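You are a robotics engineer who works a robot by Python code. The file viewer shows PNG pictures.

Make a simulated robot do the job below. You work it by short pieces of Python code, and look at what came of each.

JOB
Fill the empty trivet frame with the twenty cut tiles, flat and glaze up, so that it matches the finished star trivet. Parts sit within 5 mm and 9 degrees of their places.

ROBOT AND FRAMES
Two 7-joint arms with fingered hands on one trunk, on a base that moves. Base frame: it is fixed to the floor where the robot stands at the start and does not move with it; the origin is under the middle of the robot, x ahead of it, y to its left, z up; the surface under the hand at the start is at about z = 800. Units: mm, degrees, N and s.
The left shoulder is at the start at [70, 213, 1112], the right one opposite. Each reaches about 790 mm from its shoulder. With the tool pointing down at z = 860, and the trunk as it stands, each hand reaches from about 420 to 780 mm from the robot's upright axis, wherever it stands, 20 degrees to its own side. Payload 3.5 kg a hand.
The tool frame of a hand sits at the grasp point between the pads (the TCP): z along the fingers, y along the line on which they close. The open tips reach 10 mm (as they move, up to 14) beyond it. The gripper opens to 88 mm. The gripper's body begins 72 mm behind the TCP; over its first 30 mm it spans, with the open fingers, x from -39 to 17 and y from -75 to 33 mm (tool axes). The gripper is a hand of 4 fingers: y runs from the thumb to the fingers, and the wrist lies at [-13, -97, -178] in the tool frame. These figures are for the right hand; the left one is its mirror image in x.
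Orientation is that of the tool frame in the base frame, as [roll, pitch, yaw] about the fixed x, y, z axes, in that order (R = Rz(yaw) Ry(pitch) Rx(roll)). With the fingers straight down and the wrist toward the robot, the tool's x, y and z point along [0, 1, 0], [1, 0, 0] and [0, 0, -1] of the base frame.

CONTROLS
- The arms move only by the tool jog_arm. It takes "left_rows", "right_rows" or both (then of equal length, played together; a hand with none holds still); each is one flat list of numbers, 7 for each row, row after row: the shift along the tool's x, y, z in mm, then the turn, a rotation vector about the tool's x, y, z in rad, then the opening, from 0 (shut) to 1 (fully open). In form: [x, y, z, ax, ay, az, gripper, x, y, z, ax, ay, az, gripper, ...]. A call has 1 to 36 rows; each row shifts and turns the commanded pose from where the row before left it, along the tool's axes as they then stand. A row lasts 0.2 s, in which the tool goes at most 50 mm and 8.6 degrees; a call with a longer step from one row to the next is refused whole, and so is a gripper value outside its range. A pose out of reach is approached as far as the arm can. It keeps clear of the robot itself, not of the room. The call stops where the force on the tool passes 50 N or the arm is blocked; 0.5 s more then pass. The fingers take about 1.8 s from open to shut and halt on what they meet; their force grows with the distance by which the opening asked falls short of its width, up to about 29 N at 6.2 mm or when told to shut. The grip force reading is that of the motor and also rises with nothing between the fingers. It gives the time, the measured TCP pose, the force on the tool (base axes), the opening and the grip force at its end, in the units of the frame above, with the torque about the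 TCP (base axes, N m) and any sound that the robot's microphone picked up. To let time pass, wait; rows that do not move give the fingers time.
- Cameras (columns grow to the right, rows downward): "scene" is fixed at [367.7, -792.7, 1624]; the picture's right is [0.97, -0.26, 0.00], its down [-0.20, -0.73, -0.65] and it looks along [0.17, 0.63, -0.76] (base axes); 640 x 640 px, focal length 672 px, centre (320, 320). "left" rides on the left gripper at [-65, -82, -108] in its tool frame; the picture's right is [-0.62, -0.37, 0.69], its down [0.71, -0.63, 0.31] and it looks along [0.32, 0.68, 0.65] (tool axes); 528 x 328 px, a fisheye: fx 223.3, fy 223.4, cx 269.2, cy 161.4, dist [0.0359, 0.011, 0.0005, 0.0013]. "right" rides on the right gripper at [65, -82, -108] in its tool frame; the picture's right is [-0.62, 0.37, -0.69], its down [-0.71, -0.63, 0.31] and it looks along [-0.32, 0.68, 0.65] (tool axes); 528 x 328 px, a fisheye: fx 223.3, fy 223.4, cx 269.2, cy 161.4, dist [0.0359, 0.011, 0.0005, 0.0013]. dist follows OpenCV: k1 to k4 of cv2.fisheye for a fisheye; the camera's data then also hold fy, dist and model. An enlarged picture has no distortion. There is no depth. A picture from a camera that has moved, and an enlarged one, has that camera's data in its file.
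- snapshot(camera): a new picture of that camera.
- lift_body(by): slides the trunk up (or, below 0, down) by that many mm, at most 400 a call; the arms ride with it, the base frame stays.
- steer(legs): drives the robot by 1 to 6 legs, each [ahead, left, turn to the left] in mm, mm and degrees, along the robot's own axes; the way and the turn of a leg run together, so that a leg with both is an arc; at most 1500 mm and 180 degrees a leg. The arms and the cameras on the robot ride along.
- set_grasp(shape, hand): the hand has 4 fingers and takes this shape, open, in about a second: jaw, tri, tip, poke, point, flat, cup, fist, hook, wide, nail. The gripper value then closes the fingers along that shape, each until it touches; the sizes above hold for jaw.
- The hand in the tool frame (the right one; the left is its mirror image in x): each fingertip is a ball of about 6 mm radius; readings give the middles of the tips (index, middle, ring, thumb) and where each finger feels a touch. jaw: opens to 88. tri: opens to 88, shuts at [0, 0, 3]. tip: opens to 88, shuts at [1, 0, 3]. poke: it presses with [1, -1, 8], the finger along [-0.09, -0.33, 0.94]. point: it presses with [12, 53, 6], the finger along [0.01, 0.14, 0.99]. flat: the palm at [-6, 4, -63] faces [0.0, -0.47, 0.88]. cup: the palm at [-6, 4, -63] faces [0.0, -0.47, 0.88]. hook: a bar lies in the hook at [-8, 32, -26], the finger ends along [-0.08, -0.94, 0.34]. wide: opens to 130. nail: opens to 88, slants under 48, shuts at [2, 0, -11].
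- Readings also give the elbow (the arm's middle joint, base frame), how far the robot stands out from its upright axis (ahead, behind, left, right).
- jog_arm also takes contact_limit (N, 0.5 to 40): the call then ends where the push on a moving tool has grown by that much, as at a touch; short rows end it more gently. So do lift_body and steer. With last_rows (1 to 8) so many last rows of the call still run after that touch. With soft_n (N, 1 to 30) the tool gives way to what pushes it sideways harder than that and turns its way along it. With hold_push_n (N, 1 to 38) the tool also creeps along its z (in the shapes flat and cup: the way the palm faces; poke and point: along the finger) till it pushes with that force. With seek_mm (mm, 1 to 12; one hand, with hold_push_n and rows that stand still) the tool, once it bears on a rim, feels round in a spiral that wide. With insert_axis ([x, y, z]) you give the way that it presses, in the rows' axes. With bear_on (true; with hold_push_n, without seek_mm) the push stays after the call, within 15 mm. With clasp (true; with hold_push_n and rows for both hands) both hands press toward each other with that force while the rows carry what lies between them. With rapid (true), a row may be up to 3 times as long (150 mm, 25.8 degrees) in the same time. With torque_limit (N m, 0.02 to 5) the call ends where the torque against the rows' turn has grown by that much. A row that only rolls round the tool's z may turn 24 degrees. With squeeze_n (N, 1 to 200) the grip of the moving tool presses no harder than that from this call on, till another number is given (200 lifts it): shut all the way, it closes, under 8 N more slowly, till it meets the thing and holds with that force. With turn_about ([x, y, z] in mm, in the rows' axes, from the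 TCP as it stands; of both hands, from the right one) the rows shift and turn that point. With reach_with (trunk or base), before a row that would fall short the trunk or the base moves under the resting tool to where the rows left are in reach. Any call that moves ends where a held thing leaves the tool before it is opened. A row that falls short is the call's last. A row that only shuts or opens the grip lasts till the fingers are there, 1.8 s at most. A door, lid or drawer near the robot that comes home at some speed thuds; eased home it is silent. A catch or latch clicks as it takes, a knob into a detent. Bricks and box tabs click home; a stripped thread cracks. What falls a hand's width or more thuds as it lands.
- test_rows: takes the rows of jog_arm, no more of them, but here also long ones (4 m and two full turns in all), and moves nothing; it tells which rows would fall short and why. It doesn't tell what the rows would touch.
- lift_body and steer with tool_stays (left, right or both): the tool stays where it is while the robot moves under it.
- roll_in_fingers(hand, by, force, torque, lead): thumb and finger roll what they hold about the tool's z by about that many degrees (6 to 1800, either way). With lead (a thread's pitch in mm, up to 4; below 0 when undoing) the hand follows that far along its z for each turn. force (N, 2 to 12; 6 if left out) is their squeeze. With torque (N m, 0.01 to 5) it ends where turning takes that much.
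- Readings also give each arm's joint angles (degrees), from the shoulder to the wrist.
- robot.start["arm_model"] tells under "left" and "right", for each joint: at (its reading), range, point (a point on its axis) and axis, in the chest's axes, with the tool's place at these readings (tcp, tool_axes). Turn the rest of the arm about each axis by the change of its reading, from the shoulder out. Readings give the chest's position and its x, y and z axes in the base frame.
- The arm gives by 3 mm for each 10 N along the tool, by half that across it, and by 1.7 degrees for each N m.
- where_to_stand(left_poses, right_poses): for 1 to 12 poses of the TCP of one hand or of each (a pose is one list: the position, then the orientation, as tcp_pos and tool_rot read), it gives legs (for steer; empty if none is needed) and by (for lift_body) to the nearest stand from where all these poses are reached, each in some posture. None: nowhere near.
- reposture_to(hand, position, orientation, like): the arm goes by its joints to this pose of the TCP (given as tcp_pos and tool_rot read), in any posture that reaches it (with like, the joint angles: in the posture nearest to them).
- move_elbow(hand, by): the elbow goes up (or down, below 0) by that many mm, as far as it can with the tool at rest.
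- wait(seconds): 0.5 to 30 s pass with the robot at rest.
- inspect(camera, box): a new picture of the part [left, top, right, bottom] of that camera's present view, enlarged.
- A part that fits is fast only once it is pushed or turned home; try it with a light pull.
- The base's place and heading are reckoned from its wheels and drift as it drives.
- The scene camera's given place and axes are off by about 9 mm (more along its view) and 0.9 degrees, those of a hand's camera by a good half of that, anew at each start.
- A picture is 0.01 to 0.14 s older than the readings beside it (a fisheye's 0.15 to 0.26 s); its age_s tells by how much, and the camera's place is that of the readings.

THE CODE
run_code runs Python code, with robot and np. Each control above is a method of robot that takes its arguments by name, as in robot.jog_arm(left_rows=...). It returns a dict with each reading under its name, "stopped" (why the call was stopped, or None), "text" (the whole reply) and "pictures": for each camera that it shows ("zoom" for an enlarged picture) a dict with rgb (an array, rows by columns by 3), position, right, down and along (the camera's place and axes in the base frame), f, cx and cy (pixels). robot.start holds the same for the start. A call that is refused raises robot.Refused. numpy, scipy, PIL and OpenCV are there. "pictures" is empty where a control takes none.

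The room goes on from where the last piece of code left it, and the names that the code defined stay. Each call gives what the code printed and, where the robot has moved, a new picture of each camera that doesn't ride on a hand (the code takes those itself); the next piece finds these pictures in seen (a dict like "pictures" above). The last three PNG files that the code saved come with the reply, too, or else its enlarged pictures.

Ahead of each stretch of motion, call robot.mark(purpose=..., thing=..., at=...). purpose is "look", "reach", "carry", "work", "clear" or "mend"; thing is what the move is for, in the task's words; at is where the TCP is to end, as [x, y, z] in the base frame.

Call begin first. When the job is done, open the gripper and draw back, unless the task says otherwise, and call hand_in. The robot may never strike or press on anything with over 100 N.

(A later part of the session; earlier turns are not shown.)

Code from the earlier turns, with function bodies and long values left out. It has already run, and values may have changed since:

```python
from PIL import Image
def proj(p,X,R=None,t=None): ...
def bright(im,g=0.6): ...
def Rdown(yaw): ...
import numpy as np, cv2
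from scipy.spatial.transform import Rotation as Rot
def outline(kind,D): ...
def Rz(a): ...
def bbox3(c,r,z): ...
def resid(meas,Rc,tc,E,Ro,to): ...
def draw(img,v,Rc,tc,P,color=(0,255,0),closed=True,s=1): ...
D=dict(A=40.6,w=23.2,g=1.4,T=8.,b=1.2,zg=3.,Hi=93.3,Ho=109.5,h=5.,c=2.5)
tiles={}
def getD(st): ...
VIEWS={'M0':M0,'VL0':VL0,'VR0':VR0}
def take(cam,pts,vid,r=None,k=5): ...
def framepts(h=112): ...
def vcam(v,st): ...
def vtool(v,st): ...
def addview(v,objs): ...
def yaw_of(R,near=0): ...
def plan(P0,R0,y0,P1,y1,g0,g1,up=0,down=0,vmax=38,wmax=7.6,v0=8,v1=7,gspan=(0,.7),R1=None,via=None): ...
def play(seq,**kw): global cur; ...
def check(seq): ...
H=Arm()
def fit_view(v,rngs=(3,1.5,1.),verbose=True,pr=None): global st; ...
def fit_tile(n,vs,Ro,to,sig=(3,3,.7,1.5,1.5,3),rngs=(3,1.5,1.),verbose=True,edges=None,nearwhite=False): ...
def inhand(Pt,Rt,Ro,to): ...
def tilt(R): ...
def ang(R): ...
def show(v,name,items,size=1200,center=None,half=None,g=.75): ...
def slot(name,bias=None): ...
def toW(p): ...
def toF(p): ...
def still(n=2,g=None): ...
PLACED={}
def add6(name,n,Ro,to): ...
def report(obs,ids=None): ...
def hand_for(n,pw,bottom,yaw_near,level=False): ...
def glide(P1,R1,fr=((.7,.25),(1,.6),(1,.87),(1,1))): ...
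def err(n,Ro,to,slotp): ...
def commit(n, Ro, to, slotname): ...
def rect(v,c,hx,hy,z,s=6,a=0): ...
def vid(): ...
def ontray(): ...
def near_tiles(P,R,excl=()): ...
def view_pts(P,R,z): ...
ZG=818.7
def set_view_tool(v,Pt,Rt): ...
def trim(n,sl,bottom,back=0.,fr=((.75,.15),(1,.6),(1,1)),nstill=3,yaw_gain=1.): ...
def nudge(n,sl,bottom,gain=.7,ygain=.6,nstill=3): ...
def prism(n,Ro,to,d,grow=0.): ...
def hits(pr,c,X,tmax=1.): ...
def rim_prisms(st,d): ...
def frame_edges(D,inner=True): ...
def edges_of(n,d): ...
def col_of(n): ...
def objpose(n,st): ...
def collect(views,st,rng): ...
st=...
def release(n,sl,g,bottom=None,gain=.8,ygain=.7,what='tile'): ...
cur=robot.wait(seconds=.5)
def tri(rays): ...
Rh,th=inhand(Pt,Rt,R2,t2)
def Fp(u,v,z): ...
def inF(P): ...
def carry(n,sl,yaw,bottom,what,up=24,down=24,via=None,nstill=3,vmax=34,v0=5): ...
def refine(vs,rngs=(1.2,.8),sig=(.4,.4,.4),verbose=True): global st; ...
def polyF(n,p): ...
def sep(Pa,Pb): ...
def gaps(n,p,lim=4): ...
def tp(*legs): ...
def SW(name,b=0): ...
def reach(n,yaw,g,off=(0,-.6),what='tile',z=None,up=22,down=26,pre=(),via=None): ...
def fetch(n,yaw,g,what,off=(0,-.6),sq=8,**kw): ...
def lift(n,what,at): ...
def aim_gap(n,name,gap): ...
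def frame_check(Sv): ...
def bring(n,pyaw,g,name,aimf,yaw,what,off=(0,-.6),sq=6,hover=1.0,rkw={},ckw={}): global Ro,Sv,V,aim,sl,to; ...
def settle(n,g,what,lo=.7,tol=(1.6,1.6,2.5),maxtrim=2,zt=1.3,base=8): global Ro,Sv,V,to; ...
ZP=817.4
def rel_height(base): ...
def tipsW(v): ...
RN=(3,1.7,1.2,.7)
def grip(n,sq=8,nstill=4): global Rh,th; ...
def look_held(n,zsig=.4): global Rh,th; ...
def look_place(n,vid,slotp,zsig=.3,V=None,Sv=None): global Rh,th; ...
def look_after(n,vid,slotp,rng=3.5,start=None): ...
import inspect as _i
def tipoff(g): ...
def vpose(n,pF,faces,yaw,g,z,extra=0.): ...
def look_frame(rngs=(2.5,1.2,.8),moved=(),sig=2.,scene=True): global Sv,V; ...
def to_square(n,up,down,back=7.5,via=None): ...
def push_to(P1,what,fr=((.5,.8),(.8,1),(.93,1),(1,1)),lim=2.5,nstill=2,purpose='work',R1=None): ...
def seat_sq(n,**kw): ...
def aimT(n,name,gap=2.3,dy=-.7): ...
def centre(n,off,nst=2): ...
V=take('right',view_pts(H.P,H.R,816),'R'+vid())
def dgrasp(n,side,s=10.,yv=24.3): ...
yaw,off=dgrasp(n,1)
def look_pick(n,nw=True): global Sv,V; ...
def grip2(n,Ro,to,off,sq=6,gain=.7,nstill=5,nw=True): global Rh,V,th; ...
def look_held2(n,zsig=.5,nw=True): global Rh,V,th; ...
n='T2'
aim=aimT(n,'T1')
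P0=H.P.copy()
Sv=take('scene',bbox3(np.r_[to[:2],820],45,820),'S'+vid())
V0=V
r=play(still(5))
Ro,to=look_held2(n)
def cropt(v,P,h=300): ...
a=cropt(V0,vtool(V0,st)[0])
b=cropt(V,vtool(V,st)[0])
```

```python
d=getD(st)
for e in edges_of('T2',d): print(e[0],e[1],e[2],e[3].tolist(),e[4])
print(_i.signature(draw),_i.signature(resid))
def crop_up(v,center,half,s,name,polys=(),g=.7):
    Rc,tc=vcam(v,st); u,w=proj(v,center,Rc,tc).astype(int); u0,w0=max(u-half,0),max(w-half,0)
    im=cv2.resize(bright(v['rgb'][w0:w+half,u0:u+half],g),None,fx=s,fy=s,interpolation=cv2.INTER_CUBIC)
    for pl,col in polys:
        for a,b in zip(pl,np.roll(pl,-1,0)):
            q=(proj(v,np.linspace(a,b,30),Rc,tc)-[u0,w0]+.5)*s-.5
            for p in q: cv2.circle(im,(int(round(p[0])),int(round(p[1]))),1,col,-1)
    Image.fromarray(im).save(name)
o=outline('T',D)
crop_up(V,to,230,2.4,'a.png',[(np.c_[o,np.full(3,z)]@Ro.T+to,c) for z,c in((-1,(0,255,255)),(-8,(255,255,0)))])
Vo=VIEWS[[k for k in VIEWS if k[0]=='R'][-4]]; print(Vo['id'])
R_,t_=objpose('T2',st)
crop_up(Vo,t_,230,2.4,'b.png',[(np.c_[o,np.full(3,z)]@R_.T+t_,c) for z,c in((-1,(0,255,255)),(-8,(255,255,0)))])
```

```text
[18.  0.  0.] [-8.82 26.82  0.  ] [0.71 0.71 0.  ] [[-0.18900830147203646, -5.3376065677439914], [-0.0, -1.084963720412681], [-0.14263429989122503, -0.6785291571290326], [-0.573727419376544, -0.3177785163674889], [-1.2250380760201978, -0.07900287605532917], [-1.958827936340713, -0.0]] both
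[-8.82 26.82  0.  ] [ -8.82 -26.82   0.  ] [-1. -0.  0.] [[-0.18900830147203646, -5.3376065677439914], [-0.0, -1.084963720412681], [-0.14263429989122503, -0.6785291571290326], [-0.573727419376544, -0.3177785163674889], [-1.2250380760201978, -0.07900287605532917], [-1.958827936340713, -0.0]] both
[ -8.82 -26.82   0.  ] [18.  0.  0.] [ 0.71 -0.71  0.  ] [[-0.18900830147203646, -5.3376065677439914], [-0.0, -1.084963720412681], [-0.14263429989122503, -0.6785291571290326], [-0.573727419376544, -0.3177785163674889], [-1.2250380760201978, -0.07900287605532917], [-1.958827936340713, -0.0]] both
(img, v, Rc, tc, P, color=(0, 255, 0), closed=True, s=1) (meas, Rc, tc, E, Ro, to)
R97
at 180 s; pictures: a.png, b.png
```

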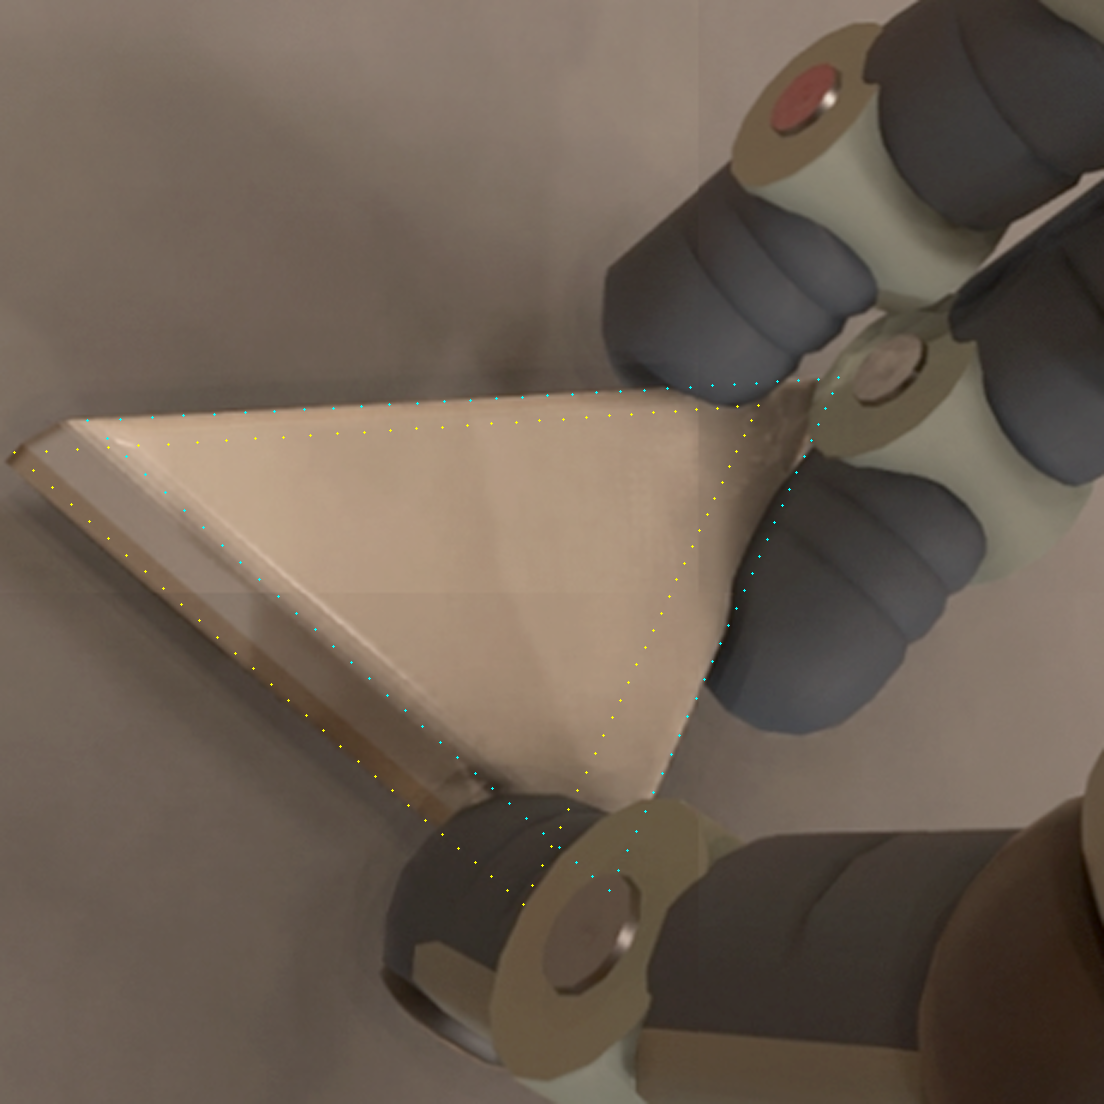

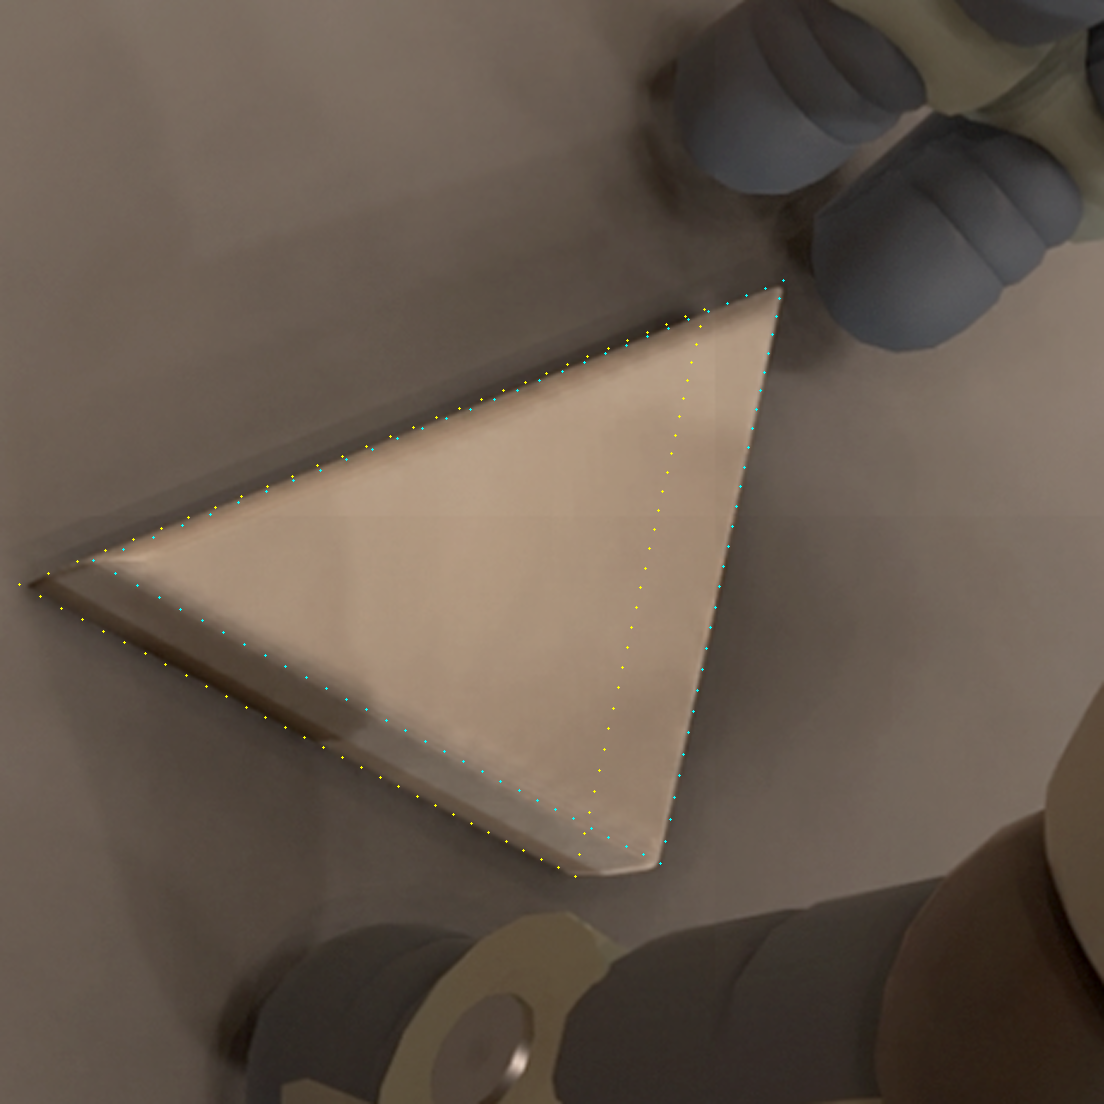

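```python
th=th+np.array([.6,-.65,0])
aim=aimT(n,'T1',3.0); sl=slot('T1',0)
r=carry(n,aim,39,rel_height(8)+.8,'white triangle tile',up=15,down=17,vmax=30)
print(r['right_fingertips'])
if r and not r['stopped']:
    V,Sv,Ro,to=look_place(n,vid(),aim)
    def showT(n,Ro,to,half=260):
        o=outline(tiles[n]['kind'],D); pl=[(np.c_[o,np.full(len(o),z)]@Ro.T+to,c) for z,c in((-1,(0,255,255)),(-8,(255,255,0)))]
        crop_up(V,to,half,500/half,'a.png',pl); crop_up(Sv,to,150,3,'b.png',pl)
    showT(n,Ro,to)
```

```text
t 184.8 rows 22 P [564.69 115.54 832.5 ] yaw 39.2 meas-bel [-0.69  1.66 -1.8 ] [-0.14  0.01 -0.15] F [0.6, -0.5, 0.3] gap 18.3 gf 4.2
touch [[4.9, 13.9, 3.9], [-3.1, 6.2, 2.7], None, [0.2, -16.8, 2.1]] q [111.1, 8.1, 14.1, 98.8, 2.1, 22.0, -23.8] elbow [432.1, -57.3, 1281.1]
[[6.5, 17.2, 4.2], [-6.7, 5.2, 3.3], [-21.3, -4.0, -53.0], [0.0, -21.3, 1.5]]
tile not seen
tile not seen
tile T2 dx [0. 0. 0. 0. 0. 0.] sd [1.5 1.5 0.3 1.  1.  3. ] None
R103 330 mad 0.03 out 0.00
S103 506 mad 0.03 out 0.00
  updated {'Q3': array([ 0.16, -0.42, -0.02])}
hand [564.17 116.31 830.54] vis-bel [-0.52  0.77 -1.97] [-0.06 -0.02 -0.11] v [-0.01 -0.31 -0.08  0.08 -0.05  0.07]
 HAND CAM: err [-0.55  0.76 -0.11] bottom 7.48 tilt [-0.13  0.01] in hand [ 9.61 -4.19  2.21] turn 227.24
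tile not seen
tile T2 dx [0. 0. 0. 0. 0. 0.] sd [1.   1.   0.05 0.1  0.1  1.5 ] None
 SCENE: err [-0.55  0.76 -0.11]  gaps {'S4': 1.9, 'Q2': 3.9}
at 185 s; pictures: scene, a.png, b.png
```

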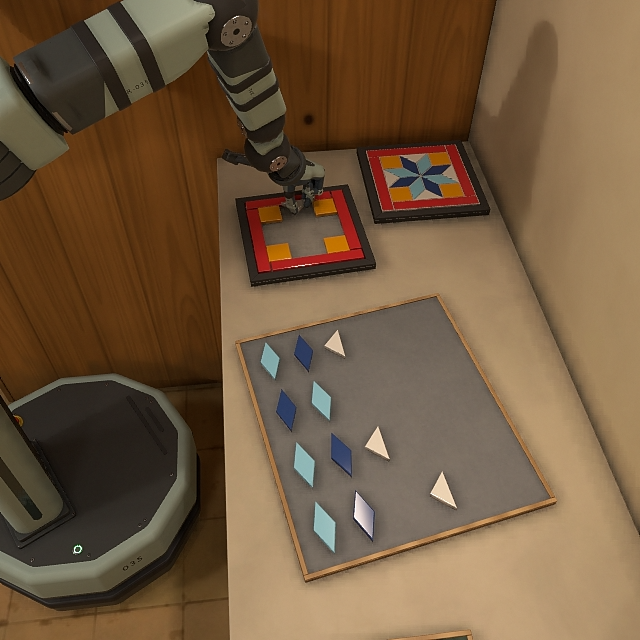

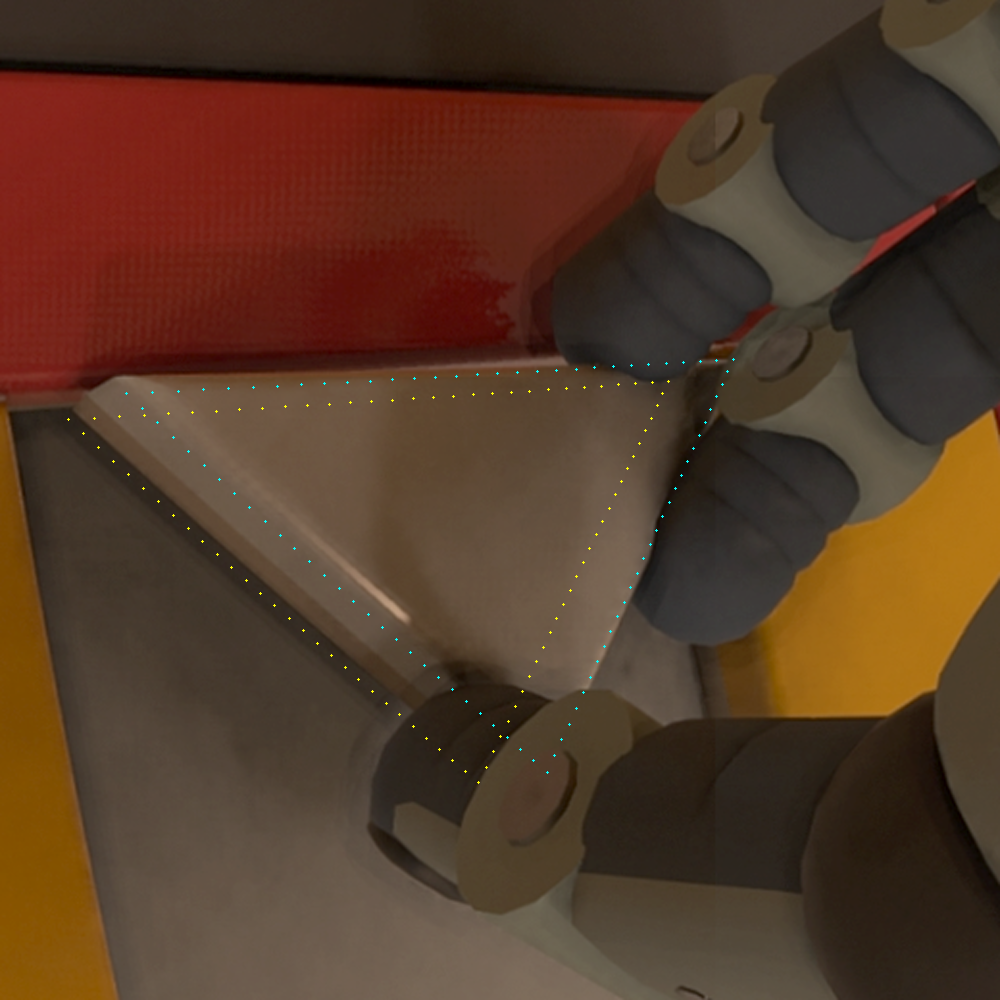

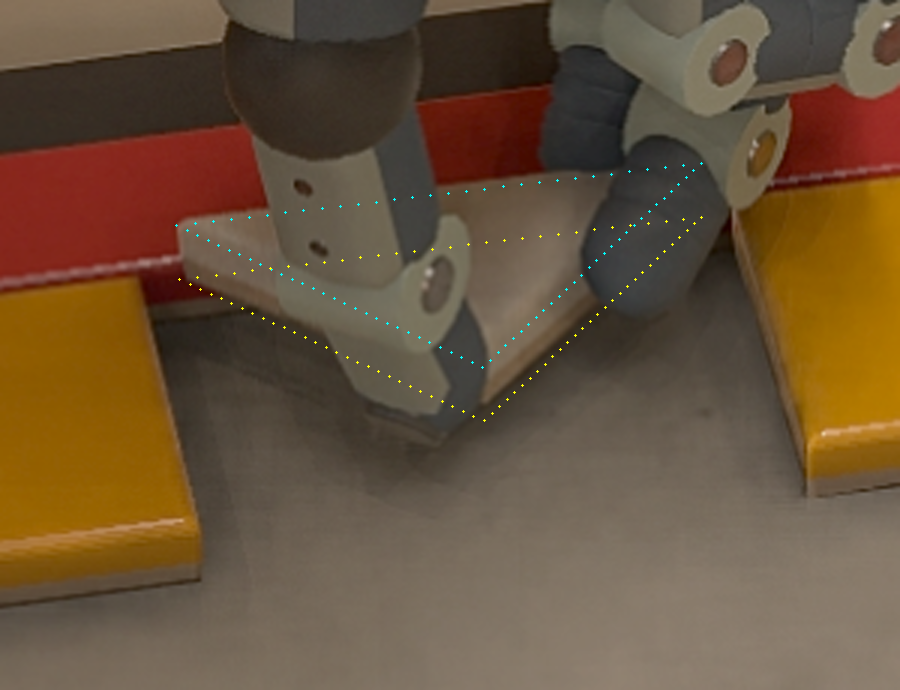

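```python
from scipy.ndimage import map_coordinates,gaussian_filter1d
from scipy.optimize import least_squares
PROF=np.array([[-.33,-8.],[-.19,-5.34],[0,-1.085],[-.143,-.68],[-.574,-.318],[-1.225,-.079],[-1.96,0]])
def beige(c): 
    r,g,b=c; return (r-g)>.06*r and (g-b)>.04*r and (g>.62*r) and b>.5*r
def sil_lines(kind,c):
    o=np.c_[outline(kind,D),np.zeros(len(outline(kind,D)))]; L=[]; near=[]; N=[]
    for p0,p1 in zip(o,np.roll(o,-1,0)):
        e=(p1-p0)/np.linalg.norm(p1-p0); nn=np.array([e[1],-e[0],0]); nn*=np.sign(nn@(p0+p1)); N.append(nn)
        m=np.cross(e,p0-c); m*=np.sign(m@nn); pts=PROF[:,:1]*nn+PROF[:,1:]*np.array([0,0,1.]); k=np.argmax(pts@m)
        near.append(k==0); L.append((p0+pts[k]+e*3,p1+pts[k]-e*3,'n' if k==0 else 'f'))
    for i in range(len(o)):
        if near[i]!=near[i-1]:
            mit=(N[i]+N[i-1])/(1+N[i]@N[i-1]); L.append((o[i]-mit*.06+[0,0,-2],o[i]-mit*.28+[0,0,-7],'v'))
    return L
def sil_measure(v,kind,Ro,to,rng,inside=beige,skip=()):
    Rc,tc=vcam(v,st); c=Ro.T@(tc-to); out=[]
    if 'lg' not in v: v['lg']=np.log(cv2.GaussianBlur(v['rgb'].astype(np.float32),(0,0),1.)+8)
    cen=proj(v,to-[0,0,4],Rc,tc); mmpx=np.linalg.norm(to-tc)/v['f']
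    for j,(a,b,typ) in enumerate(sil_lines(kind,c)):
        if (v['cam'],j) in skip: continue
        k=max(3,int(np.linalg.norm(b-a)/1.5)); X=np.linspace(a,b,k); U=proj(v,X@Ro.T+to,Rc,tc)
        T=np.gradient(U,axis=0); T/=np.linalg.norm(T,axis=1,keepdims=True); Nn=np.c_[T[:,1],-T[:,0]]; Nn*=np.sign(((U-cen)*Nn).sum(1))[:,None]
        w=int(np.ceil(rng/mmpx))+3; s=np.arange(-w,w+.1,.5); al=np.linspace(-.7,.7,5)/mmpx
        for x,u,t_,nn in zip(X,U,T,Nn):
            P=u+s[:,None,None]*nn+al[None,:,None]*t_
            if P.min()<2 or P[...,0].max()>v['rgb'].shape[1]-3 or P[...,1].max()>v['rgb'].shape[0]-3: continue
            pr=np.stack([map_coordinates(v['lg'][...,ch],[P[...,1],P[...,0]],order=1).mean(1) for ch in range(3)],1)
            gr=np.linalg.norm(gaussian_filter1d(pr,1.5,axis=0,order=1),axis=1)*2
            sc=gr*np.exp(-.5*(s*mmpx/rng)**2); sc[:5]=sc[-5:]=0; i=np.argmax(sc)
            if gr[i]<.025 or gr[i]<gr[i-1] or gr[i]<gr[i+1]: continue
            q=u+nn*s[i]; pin=q-nn*max(2.5,.6/mmpx); col=v['rgb'][int(round(pin[1])),int(round(pin[0]))].astype(float)
            if inside and not inside(col): continue
            out.append((j,typ,x,q,nn,mmpx))
    return out
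def fit_sil(n,vs,Ro,to,sig=(1.5,1.5,1,1,1,3),rngs=(2,1.2,.7),inside=beige,skip=(),verbose=True):
    kind=tiles[n]['kind']; x=np.zeros(6); sig=np.array(sig,float)
    pose=lambda x:(Rot.from_rotvec(np.radians(x[3:])).as_matrix()@Ro,to+x[:3])
    for rng in rngs:
        R,t=pose(x); M=[(v,sil_measure(v,kind,R,t,rng,inside,skip)) for v in vs]; M=[(v,m) for v,m in M if m]
        if not M: print('no outline seen'); return Ro,to
        A=[(v,vcam(v,st),np.array([a[2] for a in m]),np.array([a[3] for a in m]),np.array([a[4] for a in m]),m[0][5]) for v,m in M]
        def res(x):
            R,t=pose(x); return np.concatenate([((proj(v,X@R.T+t,*c)-Q)*Nn).sum(1)*k for v,c,X,Q,Nn,k in A])
        def f(x):
            r=res(x); fs=.25*rng; return np.r_[np.sign(r)*np.sqrt(fs**2*np.log1p((r/fs)**2))/.5,x/sig]
        so=least_squares(f,x,diff_step=None,x_scale=1.); x=so.x
    R,t=pose(x); r=res(x); i=0; rep=[]
    for v,m in M:
        v['sil']=m; js=np.array([a[0] for a in m]); rr=r[i:i+len(m)]; i+=len(m)
        rep.append((v['cam'],[(int(j),[a[1] for a in m if a[0]==j][0],int((js==j).sum()),round(float(np.median(rr[js==j])),2)) for j in np.unique(js)]))
    if verbose: print('sil dx',x,'sd',np.sqrt(np.diag(np.linalg.inv(so.jac.T@so.jac))),rep)
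    return R,t
def showS(n,Ro,to,v,name,half,s,g=.6):
    Rc,tc=vcam(v,st); u,w=proj(v,to,Rc,tc).astype(int); u0,w0=max(u-half,0),max(w-half,0)
    im=cv2.resize(bright(v['rgb'][w0:w+half,u0:u+half],g),None,fx=s,fy=s,interpolation=cv2.INTER_CUBIC)
    for a,b,typ in sil_lines(tiles[n]['kind'],Ro.T@(tc-to)):
        for p in (proj(v,np.linspace(a,b,25)@Ro.T+to,Rc,tc)-[u0,w0]+.5)*s-.5: cv2.circle(im,(int(round(p[0])),int(round(p[1]))),1,(0,255,255),-1)
    for a in v.get('sil',[]):
        p=(a[3]-[u0,w0]+.5)*s-.5; cv2.circle(im,(int(round(p[0])),int(round(p[1]))),2,(0,255,0),-1)
    Image.fromarray(im).save(name)
R2,t2=fit_sil(n,[V,Sv],Ro,to)
print(err(n,R2,t2,aim),'bottom',t2[2]-8-st['floor'][0],tilt(R2),gaps(n,toF(np.r_[t2[:2],ang(R2)]),6))
showS(n,R2,t2,V,'a.png',260,1.9); showS(n,R2,t2,Sv,'b.png',140,3)
```

```text
sil dx [-0.    0.35  0.69 -0.03 -0.08  0.41] sd [0.48 0.38 0.29 0.97 0.88 1.36] [('right', [(0, 'f', 9, 0.01)]), ('scene', [(0, 'n', 2, 0.08), (1, 'f', 6, -0.03), (4, 'v', 1, -0.04)])]
[-0.57  1.11  0.3 ] bottom 8.167199383449315 [-0.16 -0.07] {'S4': 1.7, 'Q1': 4.6, 'Q2': 3.8}
at 185 s; pictures: a.png, b.png
```

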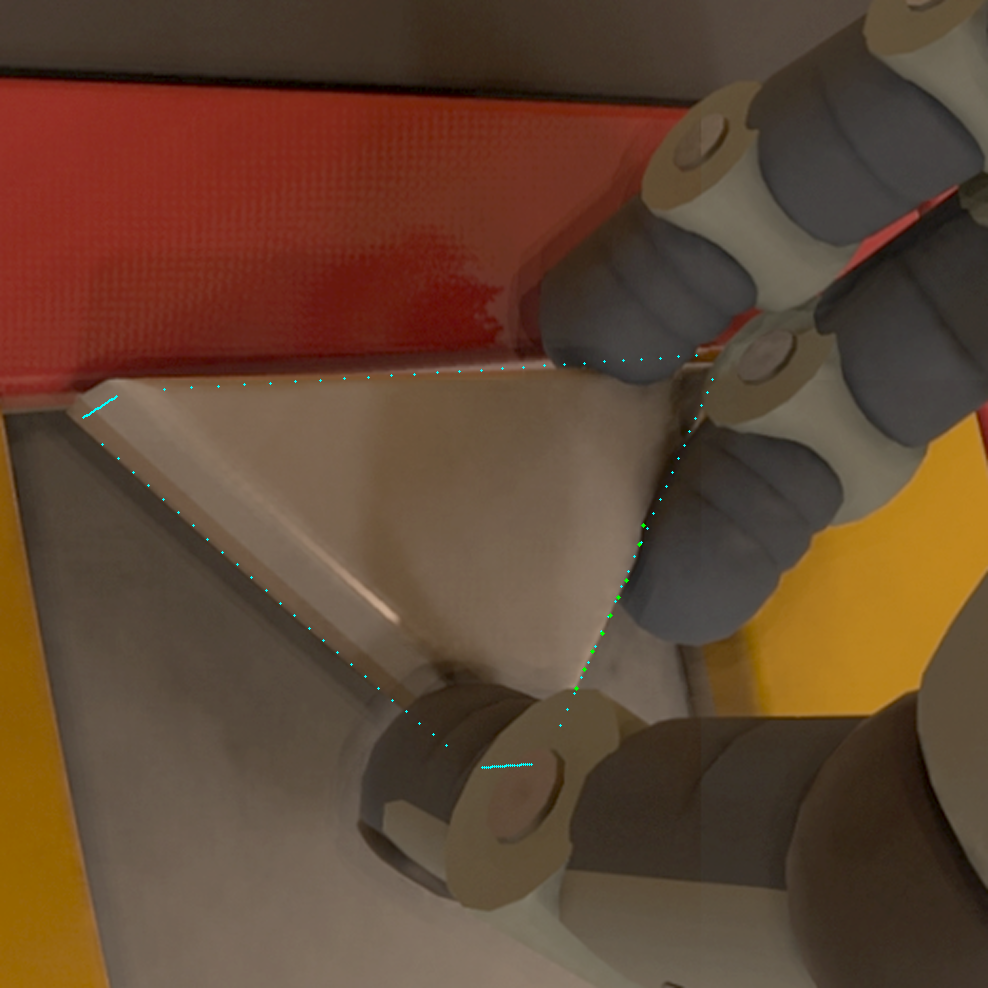

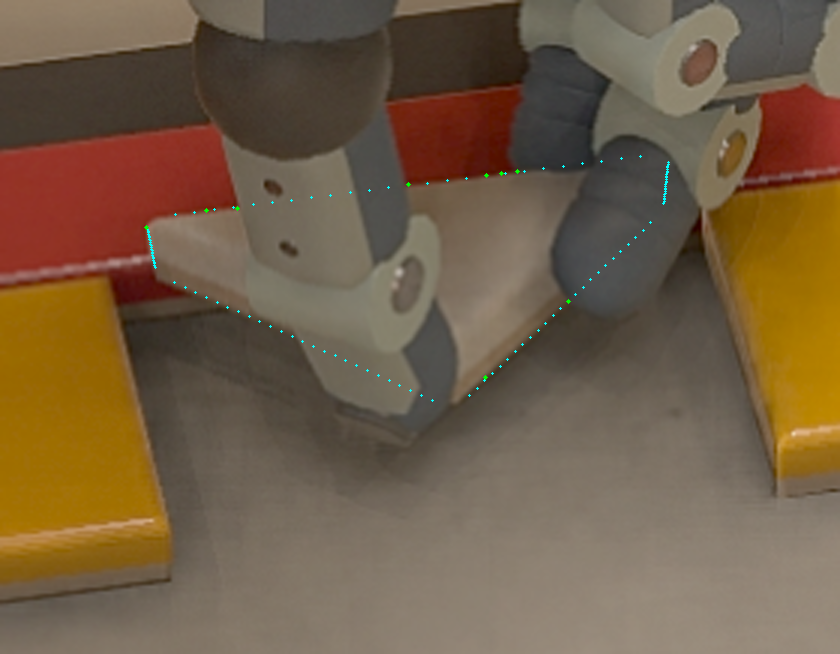

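```python
for v in(V,Sv):
    m=sil_measure(v,'T',R2,t2,1.5,None)
    for a in m[::3]:
        p=a[3]-a[4]*max(2.5,.6/a[5]); print(v['cam'],a[0],v['rgb'][int(p[1]),int(p[0])],end=' | ')
    print()
```

```text
right 0 [84 66 53] | right 0 [92 72 54] | right 0 [86 68 53] | right 0 [66 52 40] | right 0 [19 13  8] | right 1 [15  9  3] | right 1 [51 31 17] | right 1 [83 51 36] | right 1 [72 37 18] | right 1 [70 37 15] | right 1 [75 40 18] | right 1 [70 41 20] | right 1 [70 42 22] | right 1 [77 49 30] | right 2 [63 43 29] | right 2 [64 45 29] | right 2 [63 43 28] | right 2 [57 39 25] | right 2 [48 33 21] | right 4 [79 59 45] | 
scene 0 [77 59 39] | scene 0 [78 58 37] | scene 0 [70 52 33] | scene 0 [26 27 28] | scene 1 [49 40 30] | scene 1 [67 47 34] | scene 1 [68 47 31] | scene 1 [51 39 30] | scene 1 [89 62 45] | scene 1 [102  76  59] | scene 2 [64 46 31] | scene 2 [74 68 52] | scene 2 [64 57 45] |
at 185 s; pictures: none, as the robot has not moved
```

```python
def beige(c): 
    r,g,b=c; return r>40 and .49*r<g<.87*r and .17*r<b<.94*g
sil_measure.__defaults__=(beige,()); fit_sil.__defaults__=((1.5,1.5,1,1,1,3),(2,1.2,.7),beige,(),True)
R2,t2=fit_sil(n,[V,Sv],Ro,to)
print(err(n,R2,t2,aim),'bottom',t2[2]-8-st['floor'][0],tilt(R2),gaps(n,toF(np.r_[t2[:2],ang(R2)]),6),inhand(H.P,H.R,R2,t2)[1])
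showS(n,R2,t2,V,'a.png',260,1.9); showS(n,R2,t2,Sv,'b.png',140,3)
```

```text
sil dx [-0.24  0.87  0.29 -0.35 -0.26 -0.02] sd [0.18 0.16 0.21 0.83 0.69 0.62] [('right', [(0, 'f', 8, -0.63), (1, 'f', 19, -0.03), (2, 'n', 16, -0.04)]), ('scene', [(0, 'n', 8, 0.04), (1, 'f', 13, -0.01), (2, 'n', 5, 0.02), (4, 'v', 2, -0.01)])]
[-0.83  1.61 -0.13] bottom 7.768363856905125 [-0.49 -0.25] {'S4': 1.0, 'Q1': 4.8, 'Q2': 3.6} [10.44 -3.83  1.92]
at 185 s; pictures: a.png, b.png
```

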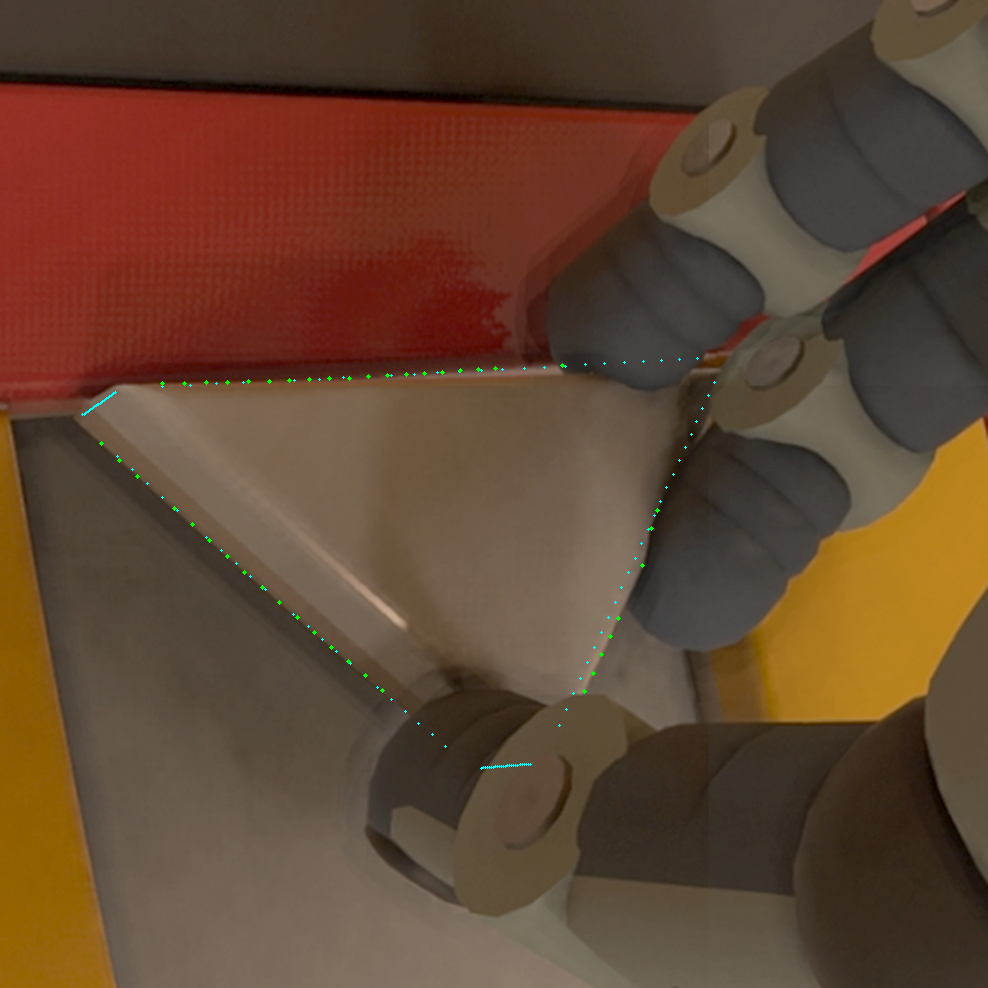

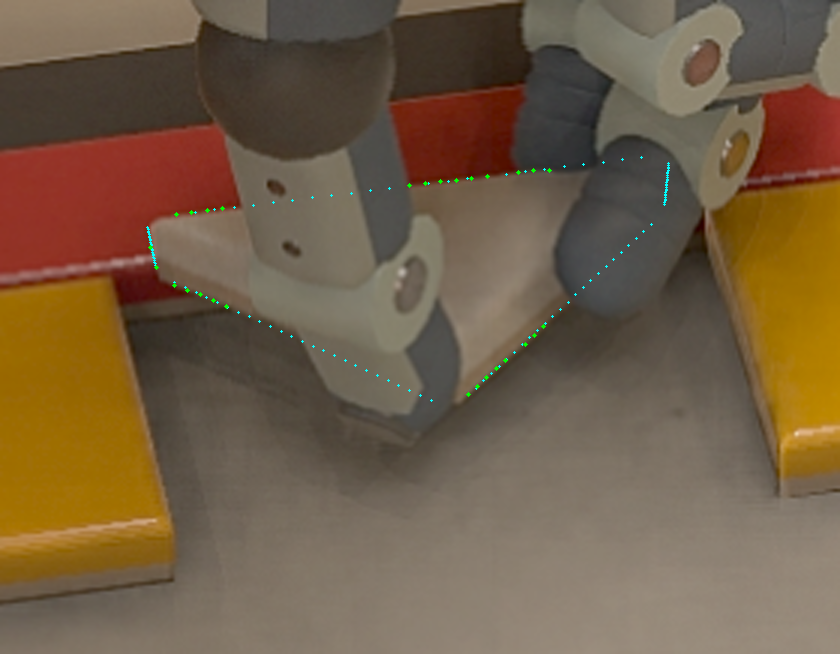

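```python
Rh,th=inhand(H.P,H.R,R2,t2); H.thz=th[2]
def look_after2(n,start,rng=3.):
    global V,Sv
    V=take('right',np.vstack([framepts(),bbox3(H.P,40,H.P[2])]),'R'+vid()); addview(V,['frame','model']+[m for m in PLACED if m!=n])
    pw=toW(start); Ro,to=Rz(pw[2]),np.r_[pw[:2],st['floor'][0]+8]; V['held']=[(n,Ro,to)]
    Pt,Rt=fit_view(V,rngs=(2.5,1.2,.8),verbose=False); print('hand vis-bel',Pt-H.P)
    Sv=take('scene',np.vstack([framepts(),framepts(90)+[0,0,14]]),'S'+vid()); Sv['objs']=['frame']+[m for m in PLACED if m!=n]; Sv['held']=V['held']
    R2,t2=fit_sil(n,[V,Sv],Ro,to,sig=(2,2,1.5,4,4,4),rngs=(rng,2,1.2,.7))
    print(' FREE fit: err',err(n,R2,t2,sl),'bottom %.2f'%(t2[2]-8-st['floor'][0]),'tilt',tilt(R2))
    R3,t3=fit_sil(n,[V,Sv],Ro,to,sig=(2,2,.05,.05,.05,4),rngs=(rng,2,1.2,.7))
    print(' FLAT fit: err',err(n,R3,t3,sl),'gaps',gaps(n,toF(np.r_[t3[:2],ang(R3)]),6),'shift on release',err(n,R3,t3,start))
    H.P,H.R=Pt,Rt; H.y=yaw_of(Rt,H.y); H.free=(R2,t2)
    showS(n,R3,t3,V,'a.png',260,1.9); showS(n,R3,t3,Sv,'b.png',140,3)
    return R3,t3
nudge(n,aim,8.7,gain=.85,ygain=0,nstill=2)
if not cur['stopped']:
    start=toF(np.r_[(H.P+H.R@th)[:2],ang(H.R@Rh)])
    release(n,sl,.52,None,what='white triangle tile'); r=play(still(1)); print(r['right_fingertips'])
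    Ro,to=look_after2(n,start)
```

```text
nudge [ 0.65 -1.39  0.92] 0.00
t 185.5 rows 3 P [564.82 114.92 831.46] yaw 39.0 meas-bel [-0.12 -0.22  0.54] [-0.08  0.04 -0.04] F [-0.3, -0.2, -0.1] gap 18.3 gf 4.7
t 187.2 rows 2 P [564.82 114.92 831.46] yaw 39.0 meas-bel [-0.22 -0.12  0.54] [-0.08  0.04 -0.04] F [-0.5, -0.5, -0.3] gap 46.6 gf 0.0
touch None []
t 187.5 rows 1 P [564.82 114.92 831.46] yaw 39.0 meas-bel [-0.22 -0.12  0.54] [-0.08  0.04 -0.04] F [-0.2, 1.5, 0.2] gap 46.1 gf 0.0
[[7.1, 29.5, 2.6], [-7.6, 29.0, 4.6], [-21.2, -5.6, -47.1], [0.2, -30.2, 1.7]]
hand vis-bel [ 0.54 -0.04  0.84]
sil dx [ 1.75  1.61  1.1  -0.49 -0.17  0.06] sd [0.19 0.22 0.26 1.75 1.06 0.58] [('right', [(0, 'f', 21, 0.0), (1, 'f', 18, -0.01), (2, 'n', 9, -0.01), (3, 'v', 2, -0.29), (4, 'v', 1, -0.15)]), ('scene', [(0, 'n', 11, 0.0), (1, 'f', 1, -0.33), (4, 'v', 2, 0.24)])]
 FREE fit: err [ 1.55  1.33 -0.78] bottom 1.10 tilt [-0.49 -0.17]
sil dx [ 3.07  1.67  0.    0.   -0.    0.49] sd [0.22 0.11 0.05 0.05 0.05 0.43] [('right', [(0, 'f', 19, 0.02), (1, 'f', 19, 0.02), (2, 'n', 4, 0.64), (3, 'v', 2, -0.51), (4, 'v', 3, -0.26)]), ('scene', [(0, 'n', 7, -0.11), (1, 'f', 14, -0.08), (3, 'v', 1, -0.42)])]
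 FLAT fit: err [ 2.87  1.45 -0.35] gaps {'S4': 0.8, 'Q1': 1.2} shift on release [2.99 1.82 0.49]
at 188 s; pictures: scene, a.png, b.png
```

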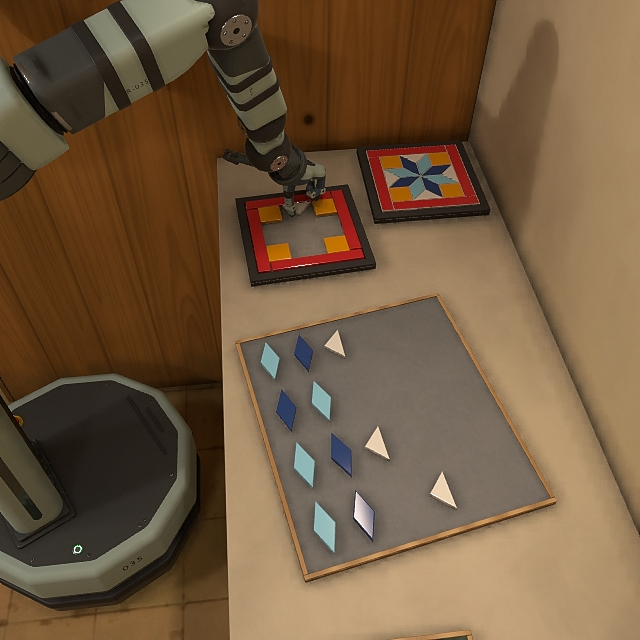

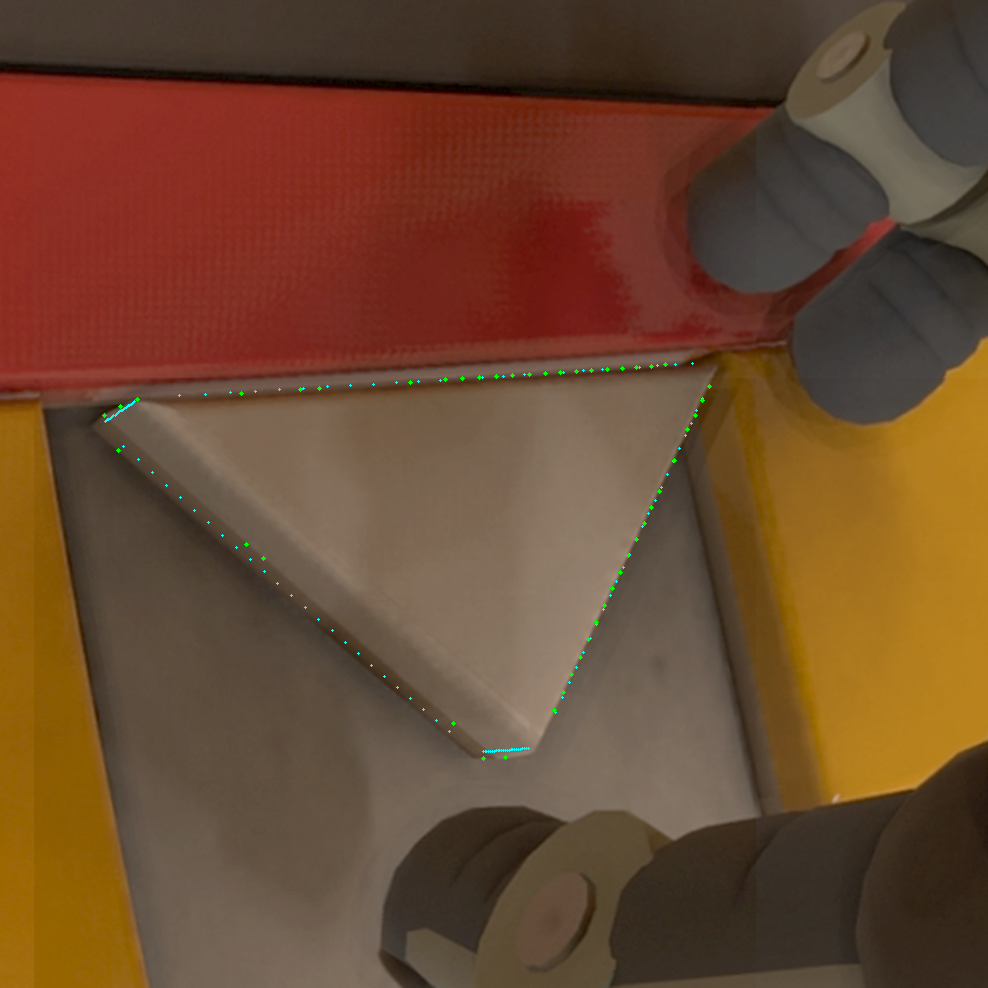

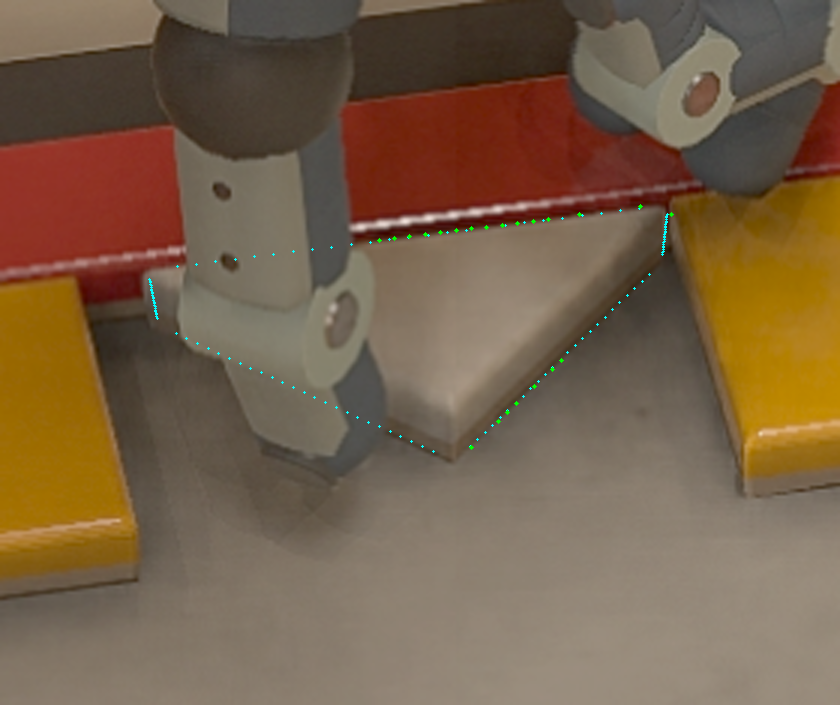

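```python
to=to+Rz(st['frame'][2])@np.array([-.45,0,0]); commit('T2',Ro,to,'T1')
def look_pick(n):
    global V
    V=take('right',view_pts(H.P,H.R,816),'R'+vid()); addview(V,near_tiles(H.P,H.R,[n])); V['held']=[(n,)+tuple(objpose(n,st))]
    Pt,Rt=fit_view(V,rngs=(3,1.5,.8),verbose=False); npt=sum(len(d) for _,_,m in V.get('obs',[]) for _,d,_ in m); print('vis-bel',Pt-H.P,'points',npt)
    Ro,to=fit_sil(n,[V],*objpose(n,st),sig=(1.5,1.5,.15 if npt>60 else .5,.3,.3,2),rngs=(3,2,1.2,.7))
    e=inhand(Pt,Rt,Ro,to)[1]; print('moved',to[:2]-st[n][:2],'%.2f'%(ang(Ro)-st[n][2]),'tile in tool',e,'z',Pt[2])
    H.P,H.R=Pt,Rt; H.y=yaw_of(Rt,H.y); return Ro,to,e
def reachT(n,side,up=22,pre=(),yv=22.8):
    yaw,off=dgrasp(n,side,yv=yv); R=Rdown(yaw); G=np.r_[st[n][:2],ZG+.7]-R@np.r_[off,0]
    robot.mark(purpose='reach',thing='white triangle tile',at=[float(a) for a in G])
    seq=list(pre); P0=seq[-1][0] if seq else H.P
    seq+=plan(P0,H.R,H.y,G+[0,0,14],yaw,H.g,.6,up=up,down=24,v0=7,v1=7,gspan=(.2,.7))+[(G+[0,0,dz],R,.6) for dz in(8.5,4,1.2,0,0)]
    c=check(seq)
    if 'every row' not in c: print(c); return None
    r=play(seq); print('touch',r.get('right_touch')); H.goal=(G,R,yaw)
    Ro,to,e=look_pick(n); print('wanted',off); return Ro,to,e,off
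n='T1'; Ro,to,e,off=reachT(n,-1,pre=[(H.P+[0,0,4],H.R,H.g)],up=16)
showS(n,Ro,to,V,'a.png',330,1.5)
```

```text
t 191.4 rows 19 P [ 540.75 -190.11  819.4 ] yaw 57.3 meas-bel [0.65 1.11 0.8 ] [0.11 0.17 0.23] F [0.2, 0.3, -0.9] gap 50.6 gf 0.0
touch None
vis-bel [0.27 0.65 2.03] points 157
sil dx [ 0.08  0.58  0.02  0.03 -0.03  0.  ] sd [0.2  0.18 0.15 0.29 0.3  0.54] [('right', [(0, 'n', 7, -0.1), (1, 'f', 21, -0.04), (2, 'n', 20, -0.01), (4, 'v', 2, -0.08)])]
moved [0.08 0.58] 0.00 tile in tool [-5.75 -5.    4.6 ] z 821.4298464805242
wanted [-5.88 -4.81]
at 191 s; pictures: scene, a.png
```

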